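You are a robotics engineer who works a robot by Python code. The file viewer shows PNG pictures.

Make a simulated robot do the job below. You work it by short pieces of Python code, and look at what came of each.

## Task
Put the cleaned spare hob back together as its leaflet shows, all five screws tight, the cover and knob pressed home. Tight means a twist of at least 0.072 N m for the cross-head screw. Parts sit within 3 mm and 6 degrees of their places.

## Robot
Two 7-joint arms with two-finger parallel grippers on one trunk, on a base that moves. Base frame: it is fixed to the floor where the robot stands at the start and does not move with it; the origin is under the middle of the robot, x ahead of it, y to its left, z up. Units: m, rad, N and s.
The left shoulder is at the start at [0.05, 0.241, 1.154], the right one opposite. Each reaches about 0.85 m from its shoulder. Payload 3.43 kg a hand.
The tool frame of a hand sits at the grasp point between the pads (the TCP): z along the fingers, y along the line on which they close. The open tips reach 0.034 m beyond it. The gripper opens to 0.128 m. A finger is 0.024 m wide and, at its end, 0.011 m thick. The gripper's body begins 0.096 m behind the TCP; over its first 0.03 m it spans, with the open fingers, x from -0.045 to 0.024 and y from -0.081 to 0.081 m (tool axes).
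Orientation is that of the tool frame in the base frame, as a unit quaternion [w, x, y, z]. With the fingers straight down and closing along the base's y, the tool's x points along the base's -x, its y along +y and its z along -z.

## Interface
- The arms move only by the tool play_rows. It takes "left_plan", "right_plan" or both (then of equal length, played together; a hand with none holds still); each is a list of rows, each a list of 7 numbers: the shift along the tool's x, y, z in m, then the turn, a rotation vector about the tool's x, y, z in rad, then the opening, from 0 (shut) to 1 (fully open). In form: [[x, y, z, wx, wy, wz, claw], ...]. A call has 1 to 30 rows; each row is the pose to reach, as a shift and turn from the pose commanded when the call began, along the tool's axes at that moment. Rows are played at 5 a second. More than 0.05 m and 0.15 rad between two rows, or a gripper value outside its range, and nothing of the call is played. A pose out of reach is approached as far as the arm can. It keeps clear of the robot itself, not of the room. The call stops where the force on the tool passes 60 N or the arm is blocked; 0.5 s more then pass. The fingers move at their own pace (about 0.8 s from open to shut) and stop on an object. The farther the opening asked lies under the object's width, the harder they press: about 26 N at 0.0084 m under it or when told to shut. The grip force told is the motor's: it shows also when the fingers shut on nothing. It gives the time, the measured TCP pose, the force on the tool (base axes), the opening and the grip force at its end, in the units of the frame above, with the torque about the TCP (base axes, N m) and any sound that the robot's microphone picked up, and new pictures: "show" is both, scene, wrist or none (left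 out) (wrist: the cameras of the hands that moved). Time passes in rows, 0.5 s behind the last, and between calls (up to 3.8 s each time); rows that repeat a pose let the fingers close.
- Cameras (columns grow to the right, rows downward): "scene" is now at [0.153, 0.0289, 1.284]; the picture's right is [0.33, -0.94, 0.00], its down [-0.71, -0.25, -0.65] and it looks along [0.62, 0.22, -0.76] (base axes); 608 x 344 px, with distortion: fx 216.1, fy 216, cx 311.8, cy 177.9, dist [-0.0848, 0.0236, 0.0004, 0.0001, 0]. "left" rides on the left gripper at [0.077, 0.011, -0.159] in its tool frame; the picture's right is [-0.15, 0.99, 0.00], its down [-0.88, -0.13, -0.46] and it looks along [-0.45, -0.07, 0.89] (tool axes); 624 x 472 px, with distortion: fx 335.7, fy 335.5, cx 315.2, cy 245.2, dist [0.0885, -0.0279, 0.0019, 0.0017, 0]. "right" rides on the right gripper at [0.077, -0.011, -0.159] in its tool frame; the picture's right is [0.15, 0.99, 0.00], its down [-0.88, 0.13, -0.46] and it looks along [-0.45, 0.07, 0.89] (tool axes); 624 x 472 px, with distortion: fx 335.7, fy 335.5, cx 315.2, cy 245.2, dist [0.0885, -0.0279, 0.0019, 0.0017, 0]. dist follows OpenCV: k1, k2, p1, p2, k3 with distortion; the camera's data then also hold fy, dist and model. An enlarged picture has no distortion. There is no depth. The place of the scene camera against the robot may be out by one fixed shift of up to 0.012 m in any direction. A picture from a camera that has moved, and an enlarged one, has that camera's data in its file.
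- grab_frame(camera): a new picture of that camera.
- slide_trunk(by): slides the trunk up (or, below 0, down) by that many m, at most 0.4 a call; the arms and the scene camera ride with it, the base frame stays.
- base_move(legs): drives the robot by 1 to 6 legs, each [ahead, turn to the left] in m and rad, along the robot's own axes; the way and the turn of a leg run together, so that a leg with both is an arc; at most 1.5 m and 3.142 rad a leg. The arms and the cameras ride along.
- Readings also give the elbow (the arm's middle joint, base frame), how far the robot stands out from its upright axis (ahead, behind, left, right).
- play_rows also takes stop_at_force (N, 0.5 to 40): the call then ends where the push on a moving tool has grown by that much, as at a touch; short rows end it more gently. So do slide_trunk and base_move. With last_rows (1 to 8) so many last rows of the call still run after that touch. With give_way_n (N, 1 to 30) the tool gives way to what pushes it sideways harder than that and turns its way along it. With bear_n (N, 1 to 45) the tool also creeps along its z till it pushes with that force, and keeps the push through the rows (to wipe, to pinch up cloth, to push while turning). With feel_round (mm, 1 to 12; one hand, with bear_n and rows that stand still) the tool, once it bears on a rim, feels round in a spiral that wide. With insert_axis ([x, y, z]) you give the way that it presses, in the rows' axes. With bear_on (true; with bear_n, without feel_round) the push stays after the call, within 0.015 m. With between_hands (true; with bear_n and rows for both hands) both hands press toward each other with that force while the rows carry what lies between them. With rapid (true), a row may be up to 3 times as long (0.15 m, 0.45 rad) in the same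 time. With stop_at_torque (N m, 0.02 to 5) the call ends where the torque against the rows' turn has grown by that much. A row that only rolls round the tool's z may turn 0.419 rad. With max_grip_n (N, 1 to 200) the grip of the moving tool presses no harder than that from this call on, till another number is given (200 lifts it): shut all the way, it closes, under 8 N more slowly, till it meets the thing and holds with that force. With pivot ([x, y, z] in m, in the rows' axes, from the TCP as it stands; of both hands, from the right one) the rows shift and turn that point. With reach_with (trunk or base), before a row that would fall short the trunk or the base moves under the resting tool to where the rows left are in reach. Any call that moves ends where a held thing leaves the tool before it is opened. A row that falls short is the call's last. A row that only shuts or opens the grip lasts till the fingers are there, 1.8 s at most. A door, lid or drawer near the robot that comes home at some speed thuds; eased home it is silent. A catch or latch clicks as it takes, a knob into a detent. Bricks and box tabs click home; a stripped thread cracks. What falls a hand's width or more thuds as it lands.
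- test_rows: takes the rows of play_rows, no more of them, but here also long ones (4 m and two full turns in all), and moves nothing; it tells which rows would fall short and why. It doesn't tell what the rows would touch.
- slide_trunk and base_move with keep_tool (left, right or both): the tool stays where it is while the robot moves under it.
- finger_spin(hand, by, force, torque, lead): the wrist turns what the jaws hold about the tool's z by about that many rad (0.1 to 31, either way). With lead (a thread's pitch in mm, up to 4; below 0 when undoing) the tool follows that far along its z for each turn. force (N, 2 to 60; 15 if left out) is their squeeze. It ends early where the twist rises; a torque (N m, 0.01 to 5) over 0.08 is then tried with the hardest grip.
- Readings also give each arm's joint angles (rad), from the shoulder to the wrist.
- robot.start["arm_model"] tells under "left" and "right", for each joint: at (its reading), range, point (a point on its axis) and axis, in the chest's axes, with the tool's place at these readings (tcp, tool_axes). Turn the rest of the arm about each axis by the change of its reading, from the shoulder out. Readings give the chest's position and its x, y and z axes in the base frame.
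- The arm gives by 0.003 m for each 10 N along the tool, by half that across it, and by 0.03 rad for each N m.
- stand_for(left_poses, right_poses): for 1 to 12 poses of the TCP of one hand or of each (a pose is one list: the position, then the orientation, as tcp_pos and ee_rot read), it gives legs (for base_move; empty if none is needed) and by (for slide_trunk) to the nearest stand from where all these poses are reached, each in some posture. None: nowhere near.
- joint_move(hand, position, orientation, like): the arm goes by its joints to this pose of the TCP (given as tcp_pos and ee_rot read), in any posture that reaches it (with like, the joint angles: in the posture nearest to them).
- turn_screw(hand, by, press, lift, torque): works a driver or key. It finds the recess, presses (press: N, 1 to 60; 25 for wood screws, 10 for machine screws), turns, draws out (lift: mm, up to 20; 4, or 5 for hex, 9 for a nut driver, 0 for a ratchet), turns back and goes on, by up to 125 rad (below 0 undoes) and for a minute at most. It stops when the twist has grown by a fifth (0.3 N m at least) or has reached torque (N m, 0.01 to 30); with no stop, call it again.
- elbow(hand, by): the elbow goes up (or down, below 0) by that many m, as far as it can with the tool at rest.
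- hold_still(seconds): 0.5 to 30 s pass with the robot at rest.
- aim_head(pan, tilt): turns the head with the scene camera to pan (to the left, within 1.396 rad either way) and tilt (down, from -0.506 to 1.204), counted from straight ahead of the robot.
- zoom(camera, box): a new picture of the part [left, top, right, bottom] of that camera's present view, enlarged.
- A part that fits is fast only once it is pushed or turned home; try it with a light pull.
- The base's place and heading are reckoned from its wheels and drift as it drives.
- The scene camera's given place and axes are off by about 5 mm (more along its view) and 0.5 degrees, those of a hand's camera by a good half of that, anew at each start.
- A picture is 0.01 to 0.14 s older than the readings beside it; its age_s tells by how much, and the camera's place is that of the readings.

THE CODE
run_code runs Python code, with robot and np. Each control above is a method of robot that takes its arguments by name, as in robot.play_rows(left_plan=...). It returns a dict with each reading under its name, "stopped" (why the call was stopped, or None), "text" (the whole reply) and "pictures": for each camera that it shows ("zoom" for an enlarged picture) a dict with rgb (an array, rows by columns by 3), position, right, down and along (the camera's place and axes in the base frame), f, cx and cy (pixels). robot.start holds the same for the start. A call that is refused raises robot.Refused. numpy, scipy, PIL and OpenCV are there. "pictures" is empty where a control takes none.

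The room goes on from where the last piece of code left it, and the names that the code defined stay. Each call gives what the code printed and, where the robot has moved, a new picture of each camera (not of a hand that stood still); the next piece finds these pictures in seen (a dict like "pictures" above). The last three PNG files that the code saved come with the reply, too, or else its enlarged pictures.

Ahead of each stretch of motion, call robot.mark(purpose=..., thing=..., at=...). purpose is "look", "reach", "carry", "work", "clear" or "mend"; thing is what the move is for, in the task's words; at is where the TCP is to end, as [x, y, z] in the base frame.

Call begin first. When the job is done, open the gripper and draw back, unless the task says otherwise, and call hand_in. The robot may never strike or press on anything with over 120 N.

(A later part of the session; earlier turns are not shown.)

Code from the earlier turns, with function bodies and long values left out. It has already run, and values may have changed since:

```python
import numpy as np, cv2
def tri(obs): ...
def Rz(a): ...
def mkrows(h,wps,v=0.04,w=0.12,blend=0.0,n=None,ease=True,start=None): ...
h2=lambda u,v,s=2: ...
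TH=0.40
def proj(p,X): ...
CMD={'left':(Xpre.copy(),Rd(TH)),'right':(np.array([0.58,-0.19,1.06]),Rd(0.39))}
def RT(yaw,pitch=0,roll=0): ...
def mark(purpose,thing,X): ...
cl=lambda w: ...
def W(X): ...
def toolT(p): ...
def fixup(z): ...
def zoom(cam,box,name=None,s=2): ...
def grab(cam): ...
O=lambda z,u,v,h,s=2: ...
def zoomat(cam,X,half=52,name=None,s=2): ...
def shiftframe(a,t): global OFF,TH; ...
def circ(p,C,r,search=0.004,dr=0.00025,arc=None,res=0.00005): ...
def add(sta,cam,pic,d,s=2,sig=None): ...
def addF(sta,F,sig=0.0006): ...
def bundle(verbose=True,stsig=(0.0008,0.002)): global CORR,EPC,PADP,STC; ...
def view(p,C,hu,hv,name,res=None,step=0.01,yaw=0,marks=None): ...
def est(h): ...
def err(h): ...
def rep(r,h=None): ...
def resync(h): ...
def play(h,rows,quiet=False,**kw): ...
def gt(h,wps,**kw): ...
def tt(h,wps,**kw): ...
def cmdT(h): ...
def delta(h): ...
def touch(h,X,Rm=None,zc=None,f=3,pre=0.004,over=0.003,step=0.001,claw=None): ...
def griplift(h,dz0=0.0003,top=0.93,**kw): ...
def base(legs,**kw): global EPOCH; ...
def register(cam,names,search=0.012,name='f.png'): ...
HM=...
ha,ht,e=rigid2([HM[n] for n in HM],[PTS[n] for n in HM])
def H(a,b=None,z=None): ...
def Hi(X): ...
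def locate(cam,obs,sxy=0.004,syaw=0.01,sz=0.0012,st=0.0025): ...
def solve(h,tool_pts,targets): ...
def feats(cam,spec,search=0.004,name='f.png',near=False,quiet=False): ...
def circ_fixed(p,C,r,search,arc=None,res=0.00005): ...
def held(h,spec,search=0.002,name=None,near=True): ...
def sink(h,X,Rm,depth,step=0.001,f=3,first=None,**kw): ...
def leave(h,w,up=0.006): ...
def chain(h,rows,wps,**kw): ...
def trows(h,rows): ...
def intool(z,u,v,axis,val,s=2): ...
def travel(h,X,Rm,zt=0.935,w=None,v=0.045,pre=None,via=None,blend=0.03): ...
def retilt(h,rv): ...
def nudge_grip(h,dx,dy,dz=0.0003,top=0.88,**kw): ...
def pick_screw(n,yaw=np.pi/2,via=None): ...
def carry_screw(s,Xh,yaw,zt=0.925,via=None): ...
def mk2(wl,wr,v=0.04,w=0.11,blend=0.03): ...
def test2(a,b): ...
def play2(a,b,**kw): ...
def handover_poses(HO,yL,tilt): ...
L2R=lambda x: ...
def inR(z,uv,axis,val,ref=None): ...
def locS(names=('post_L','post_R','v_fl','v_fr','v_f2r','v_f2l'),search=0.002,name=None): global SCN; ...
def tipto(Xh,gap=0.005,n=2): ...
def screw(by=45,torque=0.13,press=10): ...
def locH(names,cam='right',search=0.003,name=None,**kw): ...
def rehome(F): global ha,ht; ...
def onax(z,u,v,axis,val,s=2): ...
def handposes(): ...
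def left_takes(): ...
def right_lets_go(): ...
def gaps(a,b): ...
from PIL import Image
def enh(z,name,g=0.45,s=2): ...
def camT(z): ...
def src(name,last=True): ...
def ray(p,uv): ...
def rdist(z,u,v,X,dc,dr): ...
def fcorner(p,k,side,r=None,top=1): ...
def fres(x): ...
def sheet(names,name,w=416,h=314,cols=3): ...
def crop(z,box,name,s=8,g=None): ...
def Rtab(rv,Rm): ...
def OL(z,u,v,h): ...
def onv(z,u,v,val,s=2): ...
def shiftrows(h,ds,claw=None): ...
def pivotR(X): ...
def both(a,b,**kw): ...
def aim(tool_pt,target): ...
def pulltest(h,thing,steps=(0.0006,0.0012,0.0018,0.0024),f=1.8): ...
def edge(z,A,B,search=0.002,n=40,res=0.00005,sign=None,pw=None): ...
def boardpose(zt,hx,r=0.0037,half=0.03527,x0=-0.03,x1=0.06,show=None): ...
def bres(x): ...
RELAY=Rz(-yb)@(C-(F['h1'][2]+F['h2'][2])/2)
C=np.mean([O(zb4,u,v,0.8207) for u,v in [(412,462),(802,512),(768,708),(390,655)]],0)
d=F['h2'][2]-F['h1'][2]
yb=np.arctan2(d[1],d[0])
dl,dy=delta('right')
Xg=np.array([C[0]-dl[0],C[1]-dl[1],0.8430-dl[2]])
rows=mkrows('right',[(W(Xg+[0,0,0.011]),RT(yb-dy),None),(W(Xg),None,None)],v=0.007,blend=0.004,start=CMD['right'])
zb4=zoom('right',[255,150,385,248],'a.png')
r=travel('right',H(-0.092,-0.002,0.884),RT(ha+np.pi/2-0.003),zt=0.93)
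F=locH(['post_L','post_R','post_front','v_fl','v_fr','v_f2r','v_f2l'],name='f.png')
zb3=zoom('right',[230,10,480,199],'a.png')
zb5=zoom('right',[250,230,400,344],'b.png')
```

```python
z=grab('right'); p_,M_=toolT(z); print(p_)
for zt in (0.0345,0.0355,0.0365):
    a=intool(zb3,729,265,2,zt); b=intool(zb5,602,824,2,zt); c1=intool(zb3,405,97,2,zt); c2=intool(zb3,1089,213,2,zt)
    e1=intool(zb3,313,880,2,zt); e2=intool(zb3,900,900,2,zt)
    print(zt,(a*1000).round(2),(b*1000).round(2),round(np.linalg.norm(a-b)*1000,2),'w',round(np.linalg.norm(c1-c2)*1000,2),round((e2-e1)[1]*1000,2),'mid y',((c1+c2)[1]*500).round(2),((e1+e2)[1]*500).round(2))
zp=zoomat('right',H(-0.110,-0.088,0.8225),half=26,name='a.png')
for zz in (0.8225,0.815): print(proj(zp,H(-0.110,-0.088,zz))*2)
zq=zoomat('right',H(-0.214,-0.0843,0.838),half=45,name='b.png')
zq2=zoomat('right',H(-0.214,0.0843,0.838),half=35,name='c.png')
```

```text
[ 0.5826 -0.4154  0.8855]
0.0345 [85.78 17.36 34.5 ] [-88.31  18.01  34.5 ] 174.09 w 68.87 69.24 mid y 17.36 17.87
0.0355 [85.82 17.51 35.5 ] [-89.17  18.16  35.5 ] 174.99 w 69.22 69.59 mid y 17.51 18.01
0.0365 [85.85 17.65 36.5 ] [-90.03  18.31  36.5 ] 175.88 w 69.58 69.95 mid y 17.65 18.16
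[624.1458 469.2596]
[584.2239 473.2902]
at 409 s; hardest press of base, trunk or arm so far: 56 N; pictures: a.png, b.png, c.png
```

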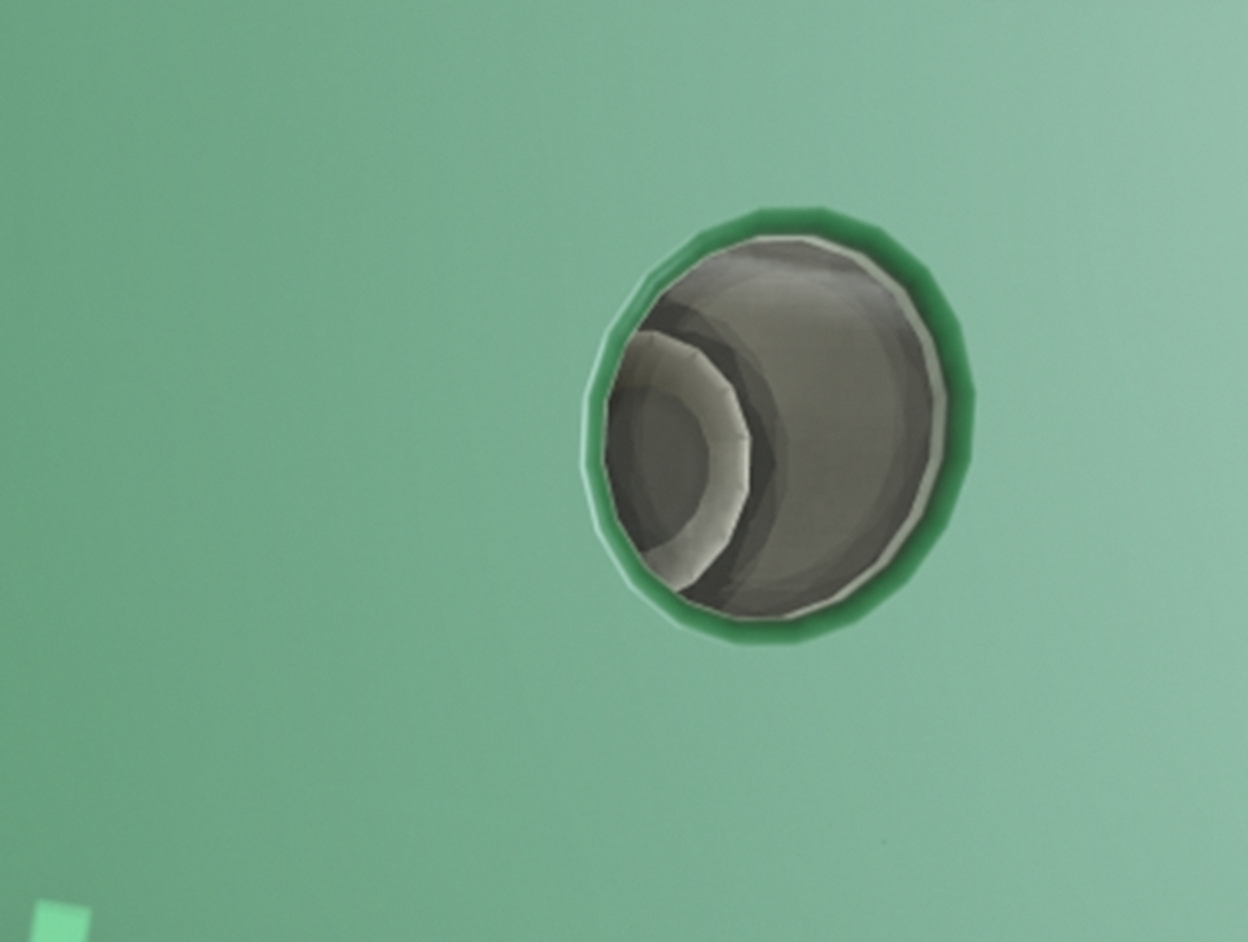

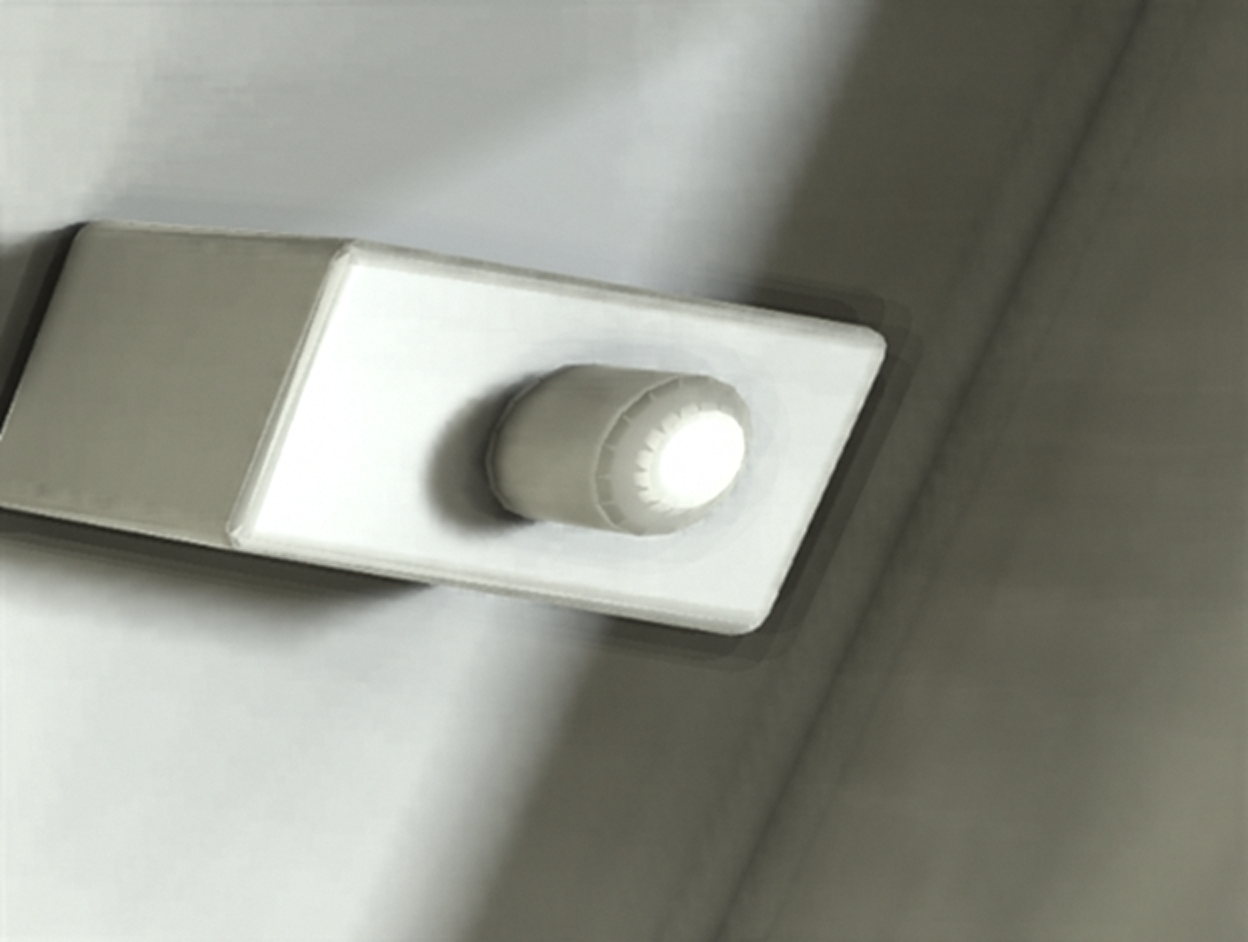

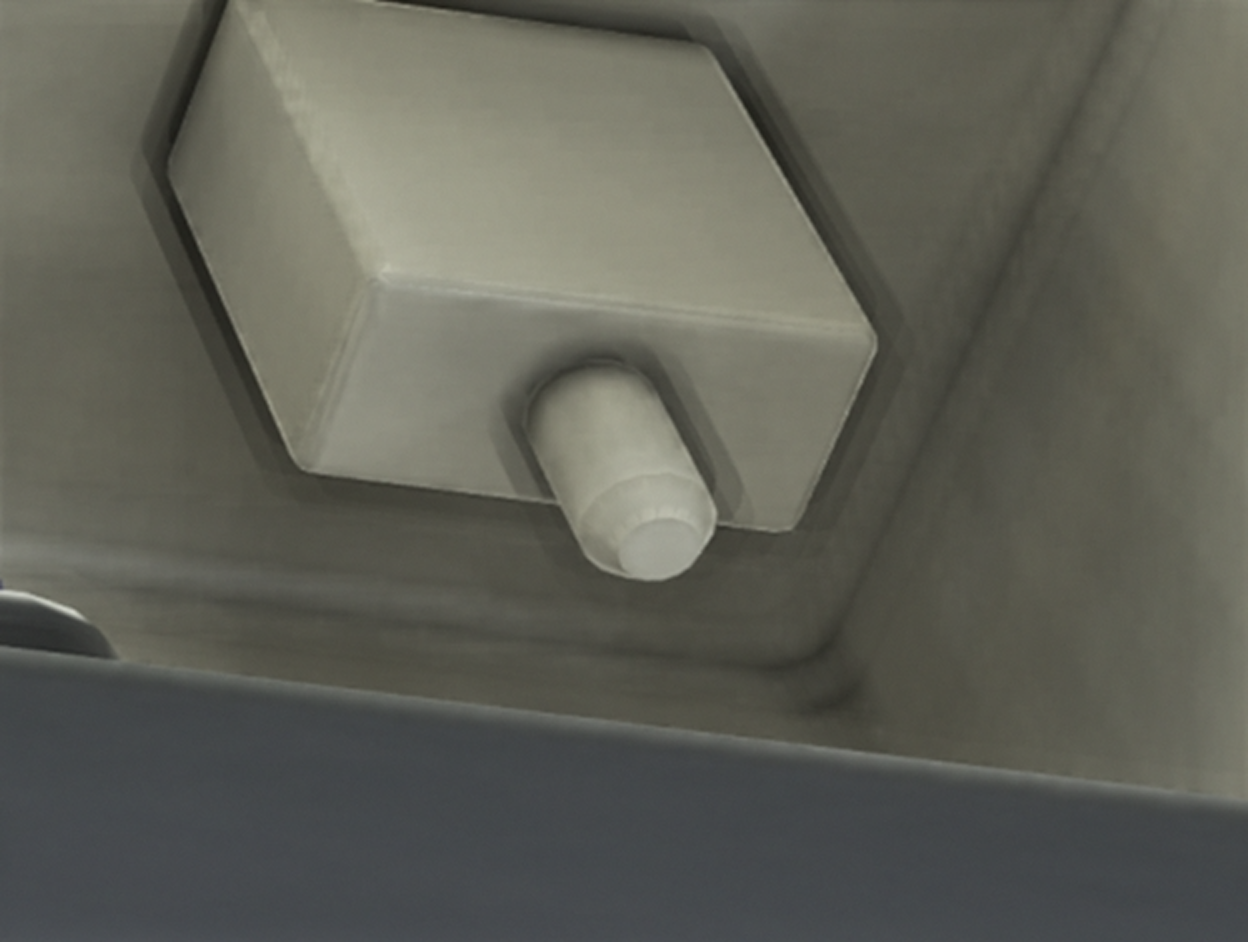

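```python
for zz in (0.839,0.841,0.843): print(zz,Hi(O(zq,700,459,zz)),Hi(O(zq2,658,547,zz)))
for zz in (0.831,0.833): print('ledge',zz,[Hi(O(zq,u,v,zz)).round(4) for u,v in [(345,243),(886,335),(755,633),(229,540)]],Hi(O(zq2,378,272,zz)),Hi(O(zq2,797,530,zz)))
HB=np.array([0.08585,0.01765,0.0366]); HB2=np.array([-0.0901,0.0183,0.0366]); TG=[H(-0.110,-0.088,0.8166),H(-0.110,0.088,0.8166)]
X,Rm=solve('right',[HB,HB2],TG)
z0=cmdT('right')[2]; dz=0.8632-p_[2]
rows=mkrows('right',[(W(X+[0,0,dz*0.4]),Rm,None),(W(X+[0,0,dz]),None,None)],v=0.008,blend=0.004,start=CMD['right'])
r=play('right',rows,stop_at_force=3)
F=locH(['post_R','post_front','v_fl','v_fr','v_f2r'])
X,Rm=solve('right',[HB,HB2],TG)
zp=zoomat('right',H(-0.110,-0.088,0.8225),half=26,name='a.png')
```

```text
0.839 [-0.2159 -0.0852  0.839 ] [-0.216   0.0875  0.839 ]
0.841 [-0.2146 -0.0852  0.841 ] [-0.2147  0.0858  0.841 ]
0.843 [-0.2133 -0.0851  0.843 ] [-0.2134  0.0842  0.843 ]
ledge 0.831 [array([-0.203 , -0.0909,  0.831 ]), array([-0.2264, -0.091 ,  0.831 ]), array([-0.2266, -0.0793,  0.831 ]), array([-0.2031, -0.0794,  0.831 ])] [-0.2035  0.0805  0.831 ] [-0.2272  0.092   0.831 ]
ledge 0.833 [array([-0.2018, -0.0908,  0.833 ]), array([-0.2251, -0.0909,  0.833 ]), array([-0.2252, -0.0793,  0.833 ]), array([-0.202 , -0.0794,  0.833 ])] [-0.2023  0.079   0.833 ] [-0.2259  0.0904  0.833 ]
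  move mm [0.2  0.45 0.  ] turn mrad -8.2 res [[-0.0, 0.02], [0.0, -0.02]] gap mm [np.float64(32.4), np.float64(32.2)]
right F [-0.2  0.3 -0.7] M [-0.01 -0.01  0.  ] w 0.0251 g 26.2
  t 410.1 | hardest press of base, trunk or arm so far: 56 N / stops so far: 1
  right at [ 0.583  -0.4147  0.8618] ypr [1.63  0.    0.001] err mm [-0.  -0.4  0.1] mrad [0. 1. 5.] q [ 1.24  2.13 -1.61  1.62  1.74 -1.25 -1.58]
 post_R [-0.4 -0.3]; post_front [ 0.7 -0.5]; v_fl [-0.2 -0.9]; v_fr [-0.3 -0.6]; v_f2r [-0.4 -0.6];
  located: shift [ 0.03  0.12  1.23  0.16 -0.27  1.94] res [ 0.1  0.3  0.4  0.  -0.1  0.1 -0.2 -0.2 -0.3 -0.3]
  move mm [-0.07 -0.02  0.  ] turn mrad 0.3 res [[-0.0, 0.02], [0.0, -0.02]] gap mm [np.float64(9.7), np.float64(9.5)]
at 410 s; hardest press of base, trunk or arm so far: 56 N; pictures: scene, right, a.png
```

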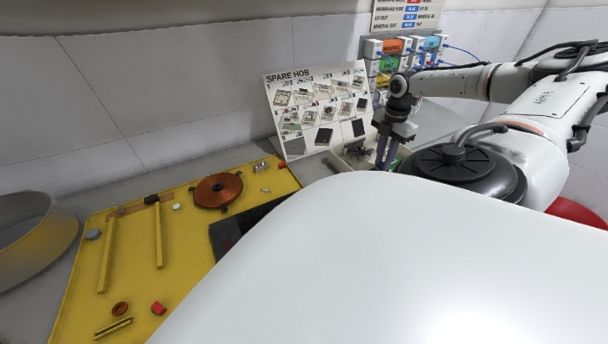

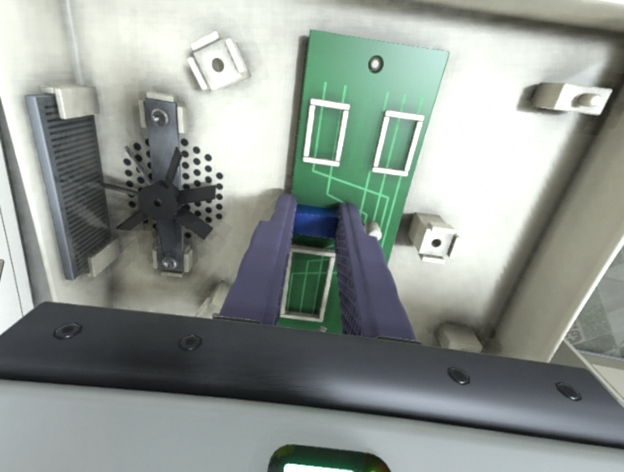

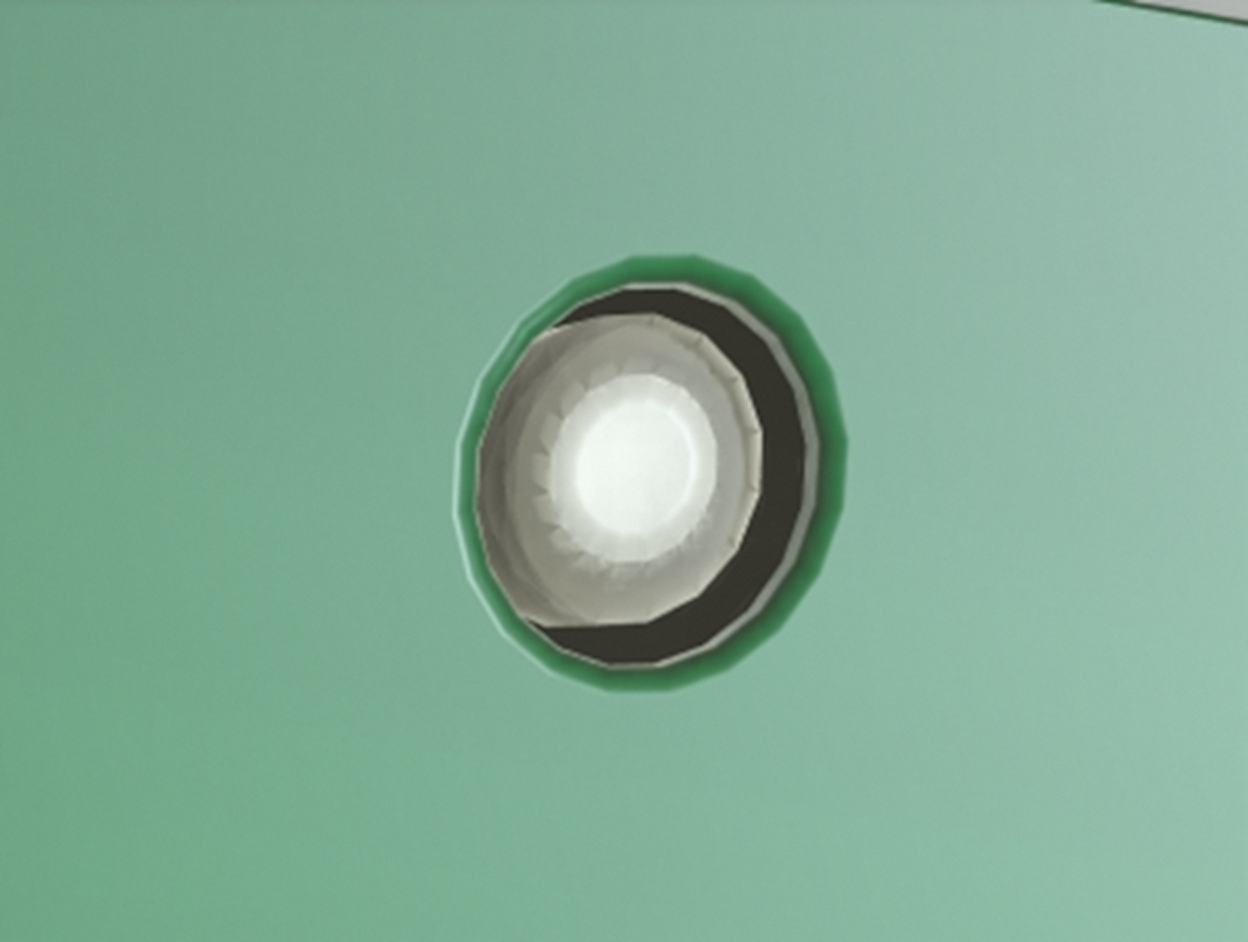

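```python
HM['pinD_L']=np.array([-0.2141,0.0852,0.8418]); HM['pinD_R']=np.array([-0.2141,-0.0852,0.8418])
r=sink('right',X,Rm,0.013,f=3,first=[0.002,0.004,0.006,0.008])
F=locH(['post_R','post_front','v_fl','v_fr','v_f2r'])
z=grab('right'); p_,M_=toolT(z); print(p_+M_@HB,p_+M_@HB2)
zp=zoomat('right',H(-0.110,-0.088,0.8225),half=40,name='a.png')
zb5=zoom('right',[280,290,370,358],'b.png')
```

```text
right F [ 0.3 -0.3  0.4] M [-0.05  0.    0.06] w 0.0251 g 25.9
  t 412.2 | hardest press of base, trunk or arm so far: 56 N / stops so far: 1 / stopped in row 8 (right hand): the force on the tool changed by as much as was asked; the commanded pose now lies on the row's line, as far along as the tool got
  right at [ 0.5848 -0.4146  0.8531] ypr [ 1.63  0.   -0.  ] err mm [ 1.9 -0.3  0. ] mrad [ 0. -0.  5.] q [ 1.24  2.12 -1.63  1.61  1.74 -1.22 -1.57]
  sank to 0.8531
 post_R [ 0.9 -0.9]; post_front [ 1.9 -0.9]; v_fl [ 1.1 -1.2]; v_fr [ 1.  -1.1]; v_f2r [ 1. -1.];
  located: shift [-1.06  0.73  1.02 -0.31  0.36  2.26] res [-0.1  0.5  0.4  0.1 -0.  -0.1 -0.1 -0.2 -0.2 -0.4]
[ 0.5709 -0.5012  0.8175] [ 0.5595 -0.3256  0.8175]
at 412 s; hardest press of base, trunk or arm so far: 56 N; pictures: scene, right, a.png, b.png
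```

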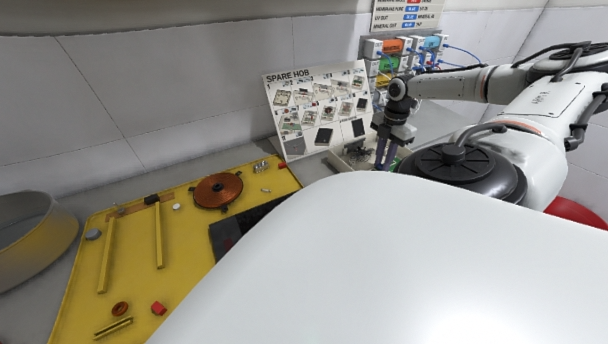

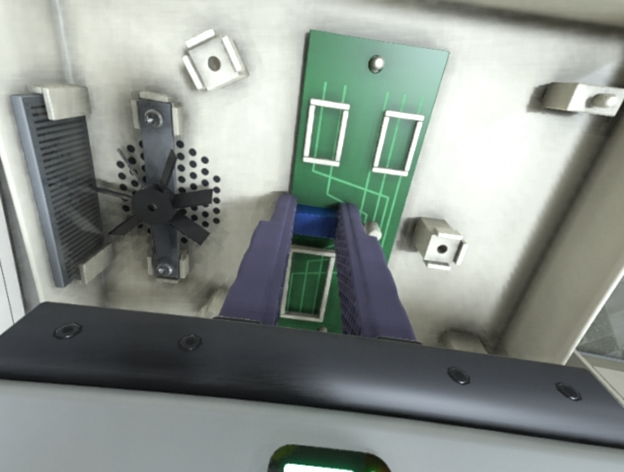

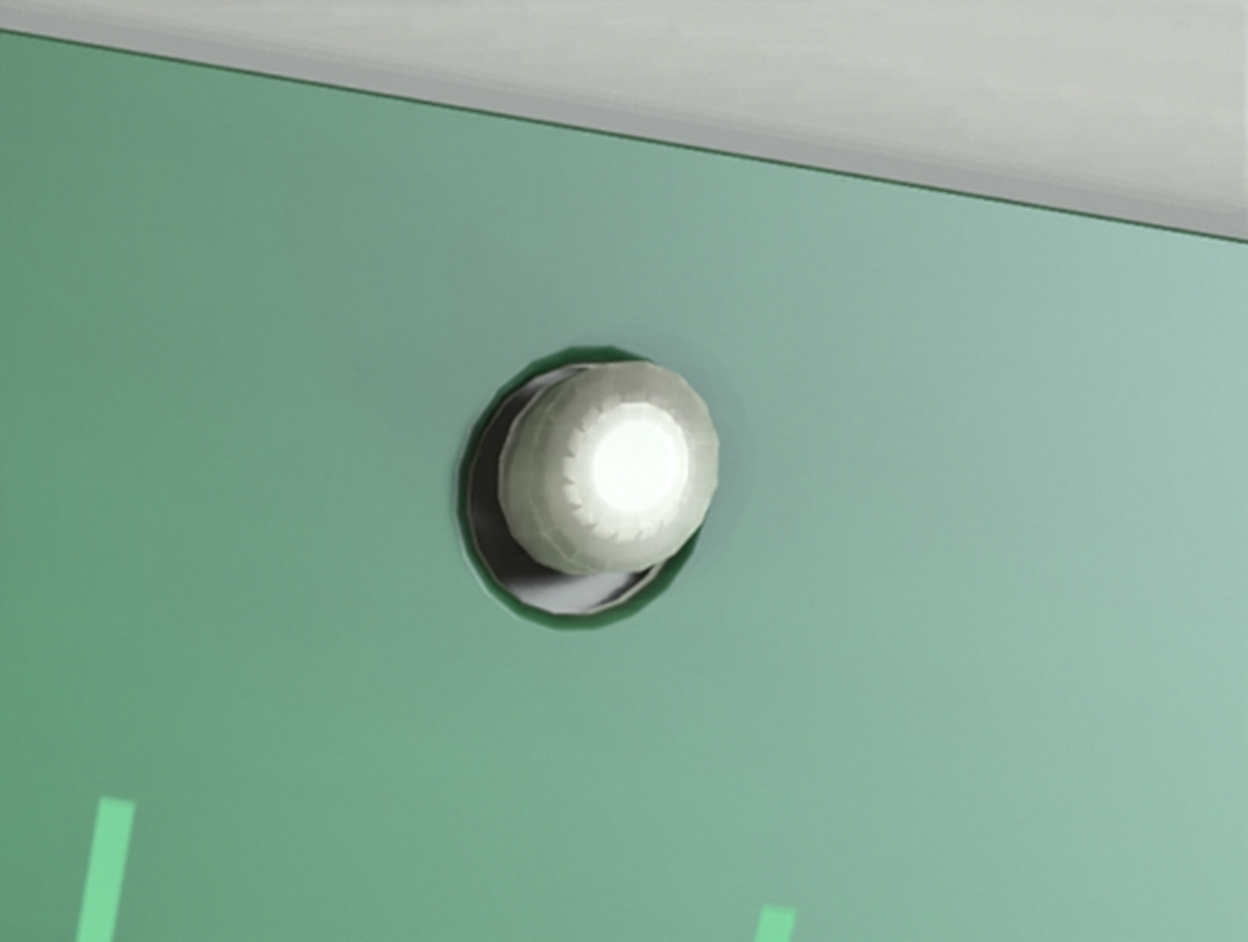

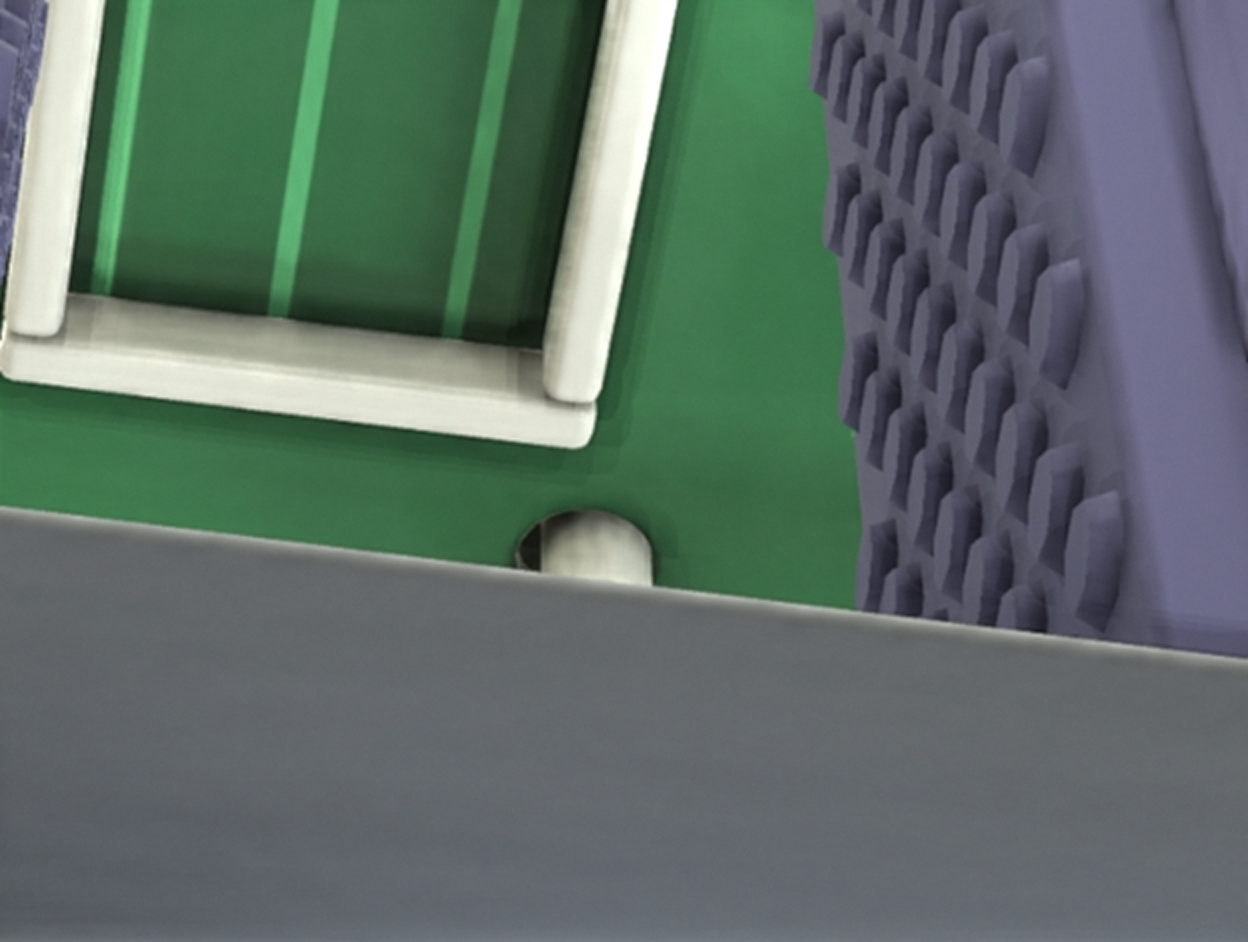

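```python
def emuT(h,poses): pass
for n in ['emu','best','aik','test']:
    for k,t in src(n): print('#',k); print(t)
for pit in (0.26,0.35,0.42):
    print(pit); tt('right',[([0.585,-0.41,0.93],None),([0.62,0.0,0.93],RT(2.3,-pit/2)),([0.79,0.279,0.90],RT(np.pi,-pit)),([0.795,0.279,0.843],None)])
Image.new('RGB',(8,8)).save('x.png')
```

```text
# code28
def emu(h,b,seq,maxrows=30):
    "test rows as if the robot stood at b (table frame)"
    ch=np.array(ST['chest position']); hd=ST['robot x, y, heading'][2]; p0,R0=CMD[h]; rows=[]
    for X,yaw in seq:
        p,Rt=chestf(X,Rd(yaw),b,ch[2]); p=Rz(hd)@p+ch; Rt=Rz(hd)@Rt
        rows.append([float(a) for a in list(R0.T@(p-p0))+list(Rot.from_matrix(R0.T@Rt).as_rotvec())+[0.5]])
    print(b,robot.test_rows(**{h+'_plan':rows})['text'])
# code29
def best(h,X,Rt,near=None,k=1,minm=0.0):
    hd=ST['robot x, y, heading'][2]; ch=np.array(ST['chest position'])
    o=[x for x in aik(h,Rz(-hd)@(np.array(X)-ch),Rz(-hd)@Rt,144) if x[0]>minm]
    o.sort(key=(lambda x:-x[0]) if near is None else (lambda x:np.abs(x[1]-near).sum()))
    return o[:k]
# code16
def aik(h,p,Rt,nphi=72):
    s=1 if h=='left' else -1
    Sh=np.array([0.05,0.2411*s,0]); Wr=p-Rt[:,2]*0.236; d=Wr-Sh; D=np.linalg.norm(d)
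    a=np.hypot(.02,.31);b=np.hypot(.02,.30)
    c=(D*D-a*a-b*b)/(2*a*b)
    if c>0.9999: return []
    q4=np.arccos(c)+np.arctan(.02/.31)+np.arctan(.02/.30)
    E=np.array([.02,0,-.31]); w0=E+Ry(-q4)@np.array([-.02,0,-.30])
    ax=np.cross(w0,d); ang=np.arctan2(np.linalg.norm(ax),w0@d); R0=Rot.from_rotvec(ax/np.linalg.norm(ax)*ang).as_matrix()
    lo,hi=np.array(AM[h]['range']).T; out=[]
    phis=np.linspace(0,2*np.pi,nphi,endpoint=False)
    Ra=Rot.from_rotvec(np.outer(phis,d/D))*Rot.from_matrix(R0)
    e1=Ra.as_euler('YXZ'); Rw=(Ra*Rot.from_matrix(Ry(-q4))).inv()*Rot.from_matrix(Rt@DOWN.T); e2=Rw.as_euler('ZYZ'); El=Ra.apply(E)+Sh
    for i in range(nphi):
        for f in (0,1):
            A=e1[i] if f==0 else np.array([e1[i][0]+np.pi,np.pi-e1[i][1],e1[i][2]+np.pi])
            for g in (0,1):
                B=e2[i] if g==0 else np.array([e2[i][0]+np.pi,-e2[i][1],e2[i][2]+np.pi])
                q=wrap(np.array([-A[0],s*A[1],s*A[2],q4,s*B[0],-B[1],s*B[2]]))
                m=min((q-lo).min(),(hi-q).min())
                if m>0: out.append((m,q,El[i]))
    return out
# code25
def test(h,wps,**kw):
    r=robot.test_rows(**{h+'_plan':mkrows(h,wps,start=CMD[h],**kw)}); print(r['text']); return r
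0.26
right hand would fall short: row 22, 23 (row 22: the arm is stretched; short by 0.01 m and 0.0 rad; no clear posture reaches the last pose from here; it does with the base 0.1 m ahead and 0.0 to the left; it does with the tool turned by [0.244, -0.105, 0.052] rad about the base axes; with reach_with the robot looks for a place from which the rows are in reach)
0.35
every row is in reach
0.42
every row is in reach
at 412 s; hardest press of base, trunk or arm so far: 56 N; pictures: scene, x.png
```

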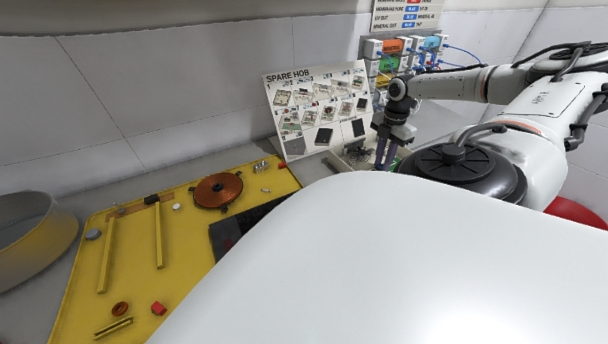

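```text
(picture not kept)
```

```python
PD=-0.40
tt('right',[([0.585,-0.41,0.93],None),(H(-0.20,0.03,0.93),RT(ha,PD)),(H(-0.20,0.03,0.865),None)])
mark('clear','main board',W(cmdT('right')+[0,0,0.05]))
pre=leave('right',0.032)
Xd=np.array([0.787,0.279,0.872])
mark('reach','display board',W([0.793,0.279,0.845]))
r=travel('right',Xd,RT(np.pi,PD),zt=0.925,w=0.055,pre=pre)
zd1=zoom('right',[170,100,470,327],'a.png')
zl1=zoom('left',[475,105,565,173],'b.png')
```

```text
every row is in reach
21 rows: every row is in reach
right F [-1.  -0.2 -0.3] M [ 0.   -0.02 -0.01] w 0.0554 g 0.1
  t 417.4 | hardest press of base, trunk or arm so far: 56 N / stops so far: 1
  right at [0.7864 0.2797 0.872 ] ypr [-3.136 -0.4    0.003] err mm [-0.6  0.7  0. ] mrad [-3. -0.  4.] q [ 1.4   0.22 -1.33  0.72  0.95 -1.39 -2.03]
at 417 s; hardest press of base, trunk or arm so far: 56 N; pictures: scene, right, a.png, b.png
```

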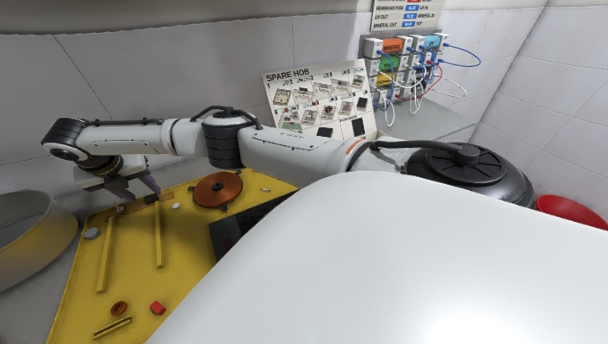

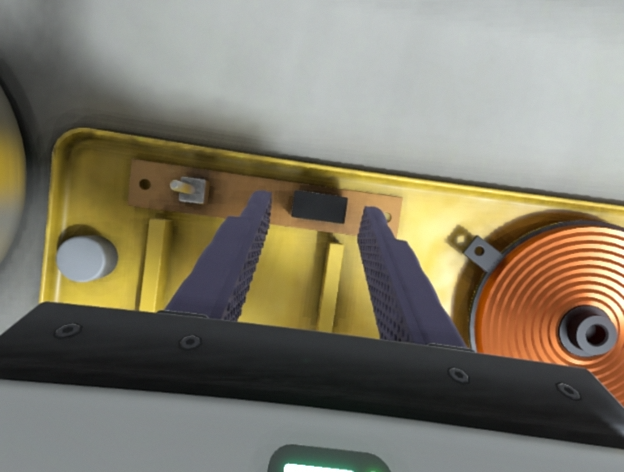

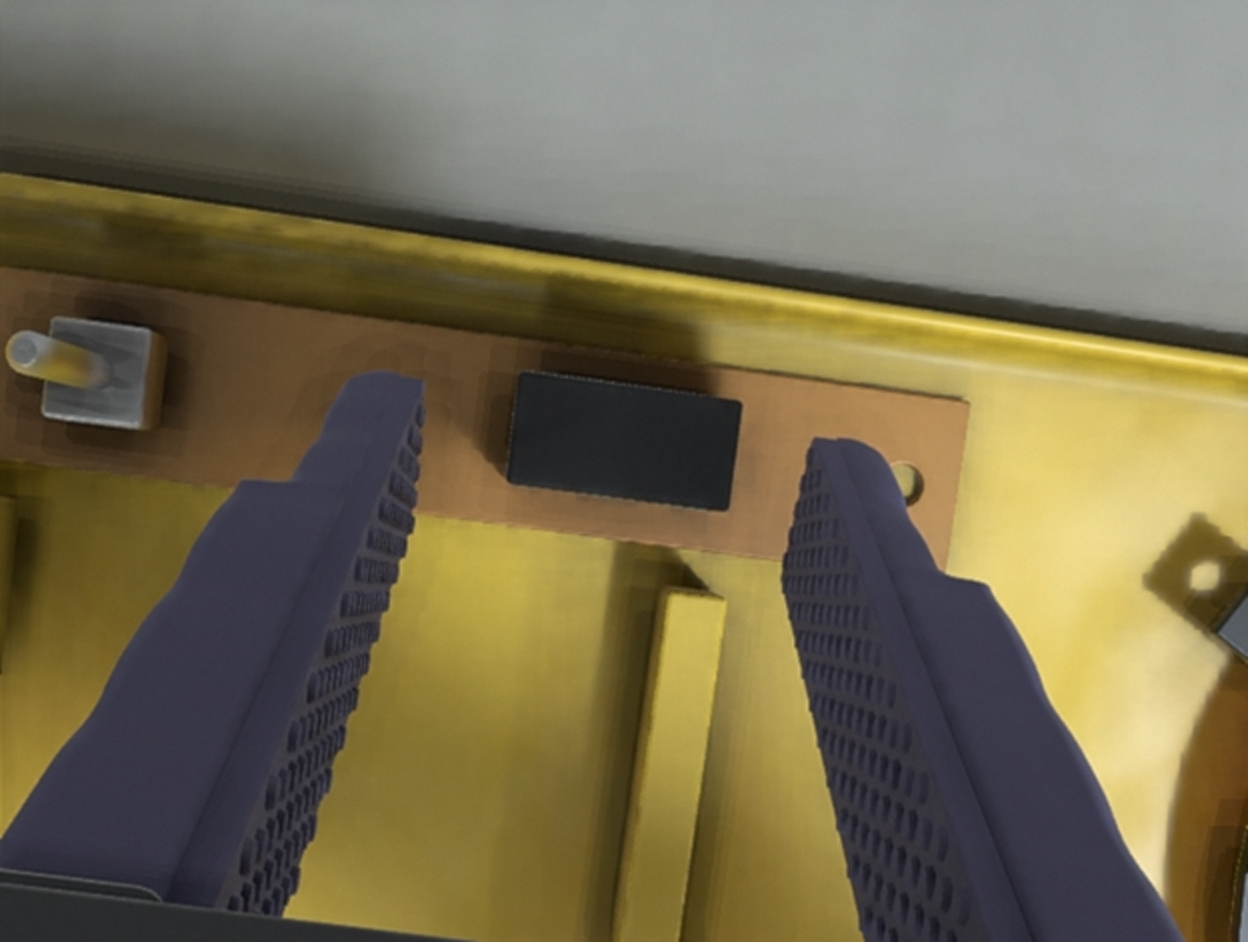

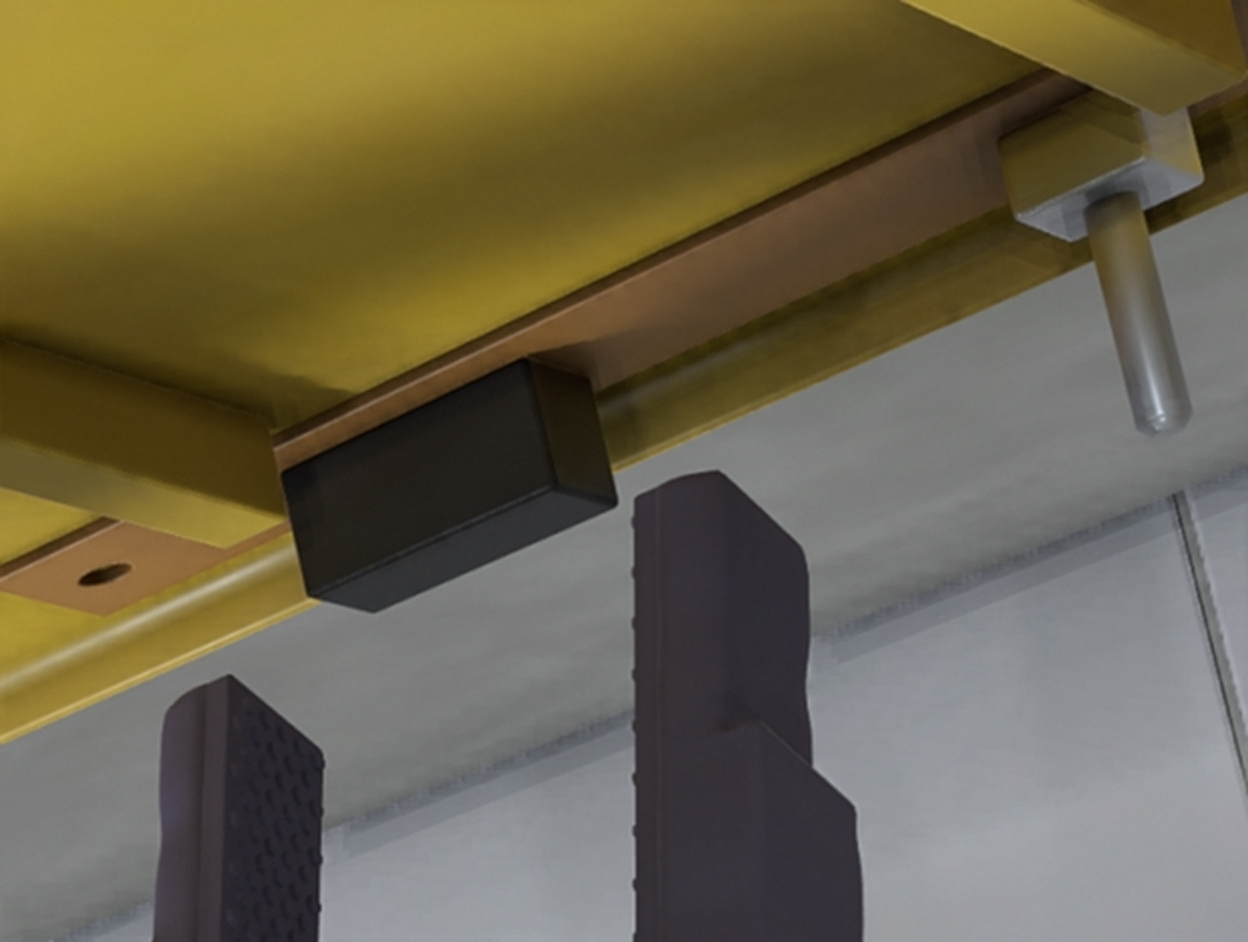

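```python
def vheight(z,base_uv,top_uv,zb,s=2):
    B=O(z,*base_uv,zb,s); o,d=ray(z,h2(*top_uv,s)); t=((B-o)[:2]@d[:2])/(d[:2]@d[:2]); return B,o+t*d
print('block',vheight(zl1,(527,358),(556,487),0.8066),vheight(zl1,(283,468),(308,597),0.8066))
print('enc body',vheight(zl1,(999,138),(1017,217),0.8066))
print('shaft top',tri([(zd1,h2(24,352,2)),(zl1,h2(1164,424,2))]),'hole',tri([(zd1,h2(905,484,2)),(zl1,h2(105,574,2))]),'blockcorner',tri([(zd1,h2(508,483,2)),(zl1,h2(556,487,2))]))
Cs=[O(zd1,u,v,0.8226) for u,v in [(521,372),(742,400),(728,511),(508,483)]]; print(np.round(Cs,4))
F=feats('right',{'dispHL':0.0036,'dispHR':0.0036},search=0.004,name='f.png')
print('board edge',O(zd1,968,401,0.8066),O(zd1,700,552,0.8066),'rim',O(zd1,700,283,0.815))
zk=zoom('right',[45,220,135,288],'a.png'); zk2=zoom('left',[560,60,620,105],'b.png')
```

```text
block (array([0.7997, 0.294 , 0.8066]), array([0.7997, 0.294 , 0.8258])) (array([0.7982, 0.2598, 0.8066]), array([0.7981, 0.2594, 0.8264]))
enc body (array([0.8001, 0.3541, 0.8066]), array([0.8   , 0.3539, 0.8175]))
shaft top (array([0.8058, 0.3621, 0.8491]), [0.0003, 0.0003]) hole (array([0.8083, 0.2257, 0.8059]), [0.0006, 0.0006]) blockcorner (array([0.7981, 0.2942, 0.8263]), [0.0004, 0.0004])
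[[0.8159 0.2943 0.8226]
 [0.8168 0.2583 0.8226]
 [0.7987 0.2578 0.8226]
 [0.798  0.2938 0.8226]]
  dispHL     [0.8054 0.3968 0.8062] d=[-0.45  2.6 ] r=3.48 q=7.8
  dispHR     [0.8077 0.2259 0.8066] d=[1.75 2.25] r=3.91 q=5.1
board edge [0.824  0.2167 0.8066] [0.7911 0.2593 0.8066] rim [0.8355 0.2671 0.815 ]
at 417 s; hardest press of base, trunk or arm so far: 56 N; pictures: f.png, a.png, b.png
```

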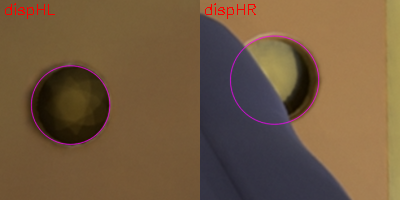

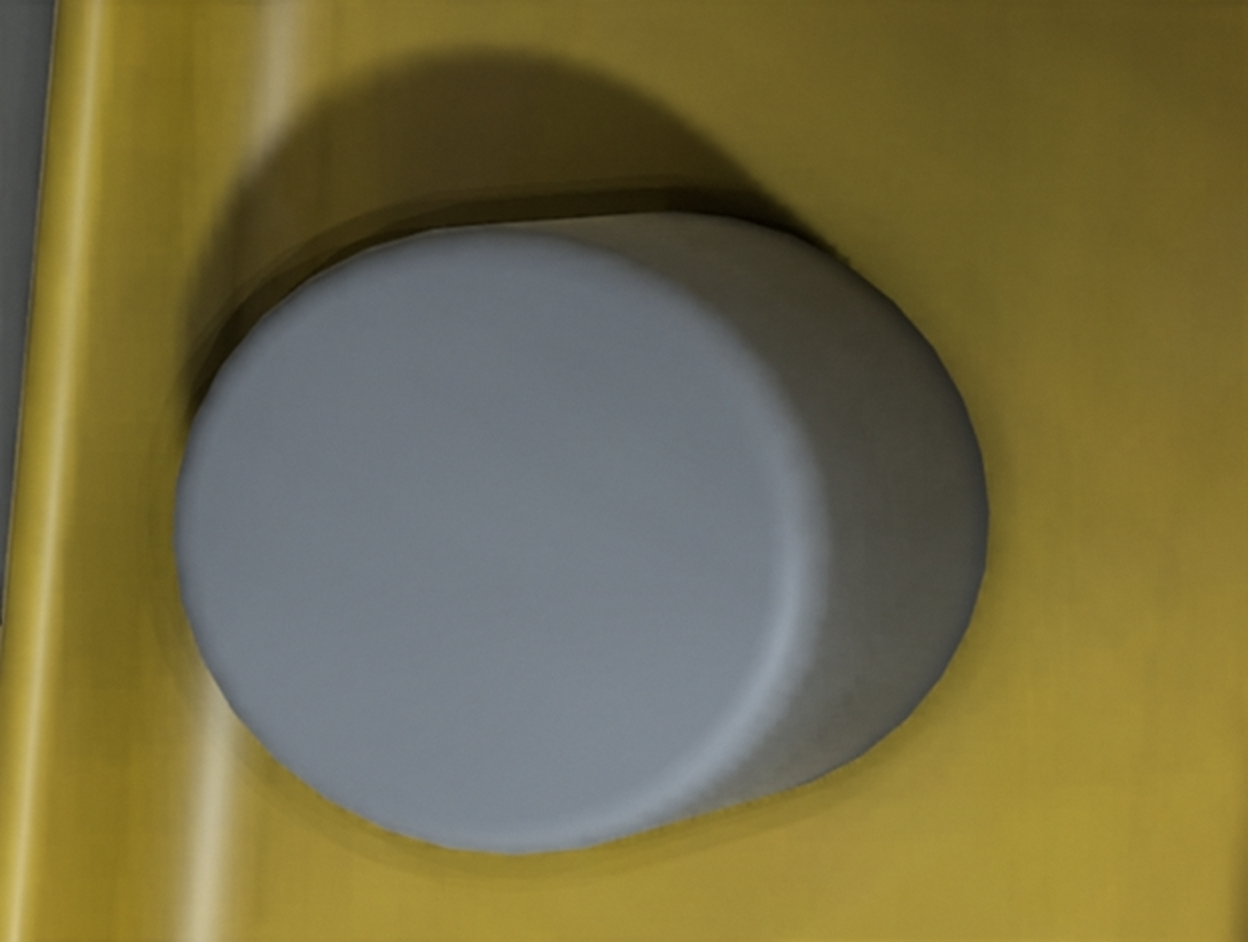

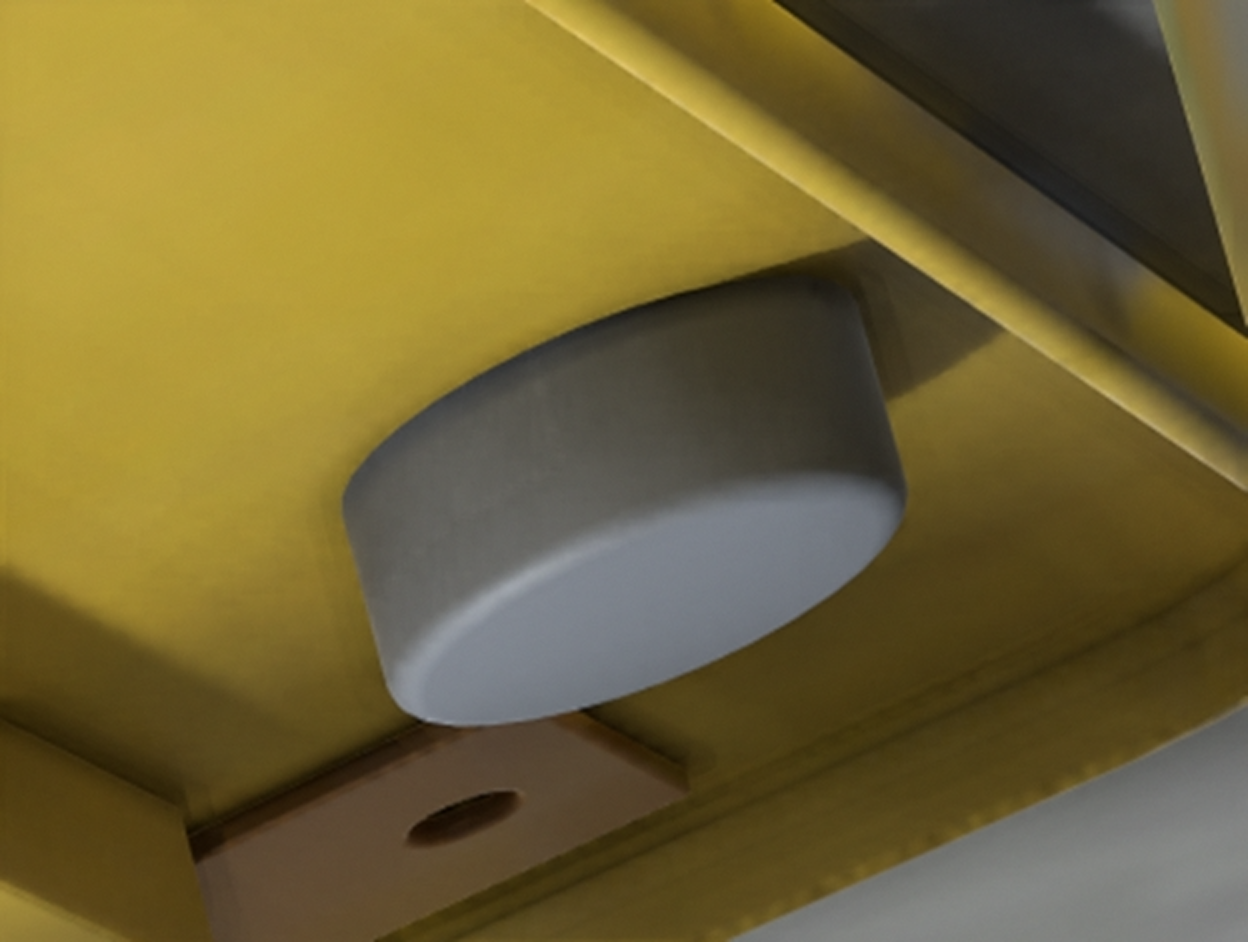

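```python
KNOB=O(zk,500,540,0.820); print('knob',KNOB,np.linalg.norm(O(zk,175,520,0.819)-O(zk,828,560,0.819)),tri([(zk,h2(500,540,2)),(zk2,h2(648,598,2))]))
C=np.mean([O(zd1,u,v,0.826) for u,v in [(521,372),(742,400),(728,511),(508,483)]],0); dl,dy=delta('right'); print(C,dl,dy)
Rg=RT(np.pi+0.0135-dy,PD); zt_=(Rz(-TH)@Rg)[:,2]
Xg=np.array([C[0]+0.002,C[1],0.8133])-0.034*zt_-dl
rows=mkrows('right',[(W(Xg-0.016*zt_),Rg,cl(0.043)),(W(Xg),None,None)],v=0.008,blend=0.005,start=CMD['right'])
assert trows('right',rows); r=play('right',rows,stop_at_force=4)
assert not r['stopped']
zd2=zoom('right',[250,160,380,258],'a.png')
z=grab('right'); p_,M_=toolT(z); print(p_, M_.T@(C-p_))
```

```text
knob [0.7507 0.4243 0.82  ] 0.029909247648348247 (array([0.7506, 0.4251, 0.8192]), [0.0003, 0.0003])
[0.8072 0.2762 0.826 ] [-0.0003 -0.0003  0.0007] -6.274871192380376
5 rows: every row is in reach
right F [-0.1 -0.4 -0.2] M [0.05 0.01 0.02] w 0.0428 g 0.3
  t 419.5 | hardest press of base, trunk or arm so far: 56 N / stops so far: 1
  right at [0.7971 0.2775 0.8424] ypr [-3.135 -0.398  0.003] err mm [ 0.9  1.  -1.5] mrad [-2.  2.  0.] q [ 1.36  0.18 -1.33  0.61  0.94 -1.31 -2.08]
[0.797  0.277  0.8428] [0.0028 0.0007 0.0194]
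at 420 s; hardest press of base, trunk or arm so far: 56 N; pictures: scene, right, a.png
```

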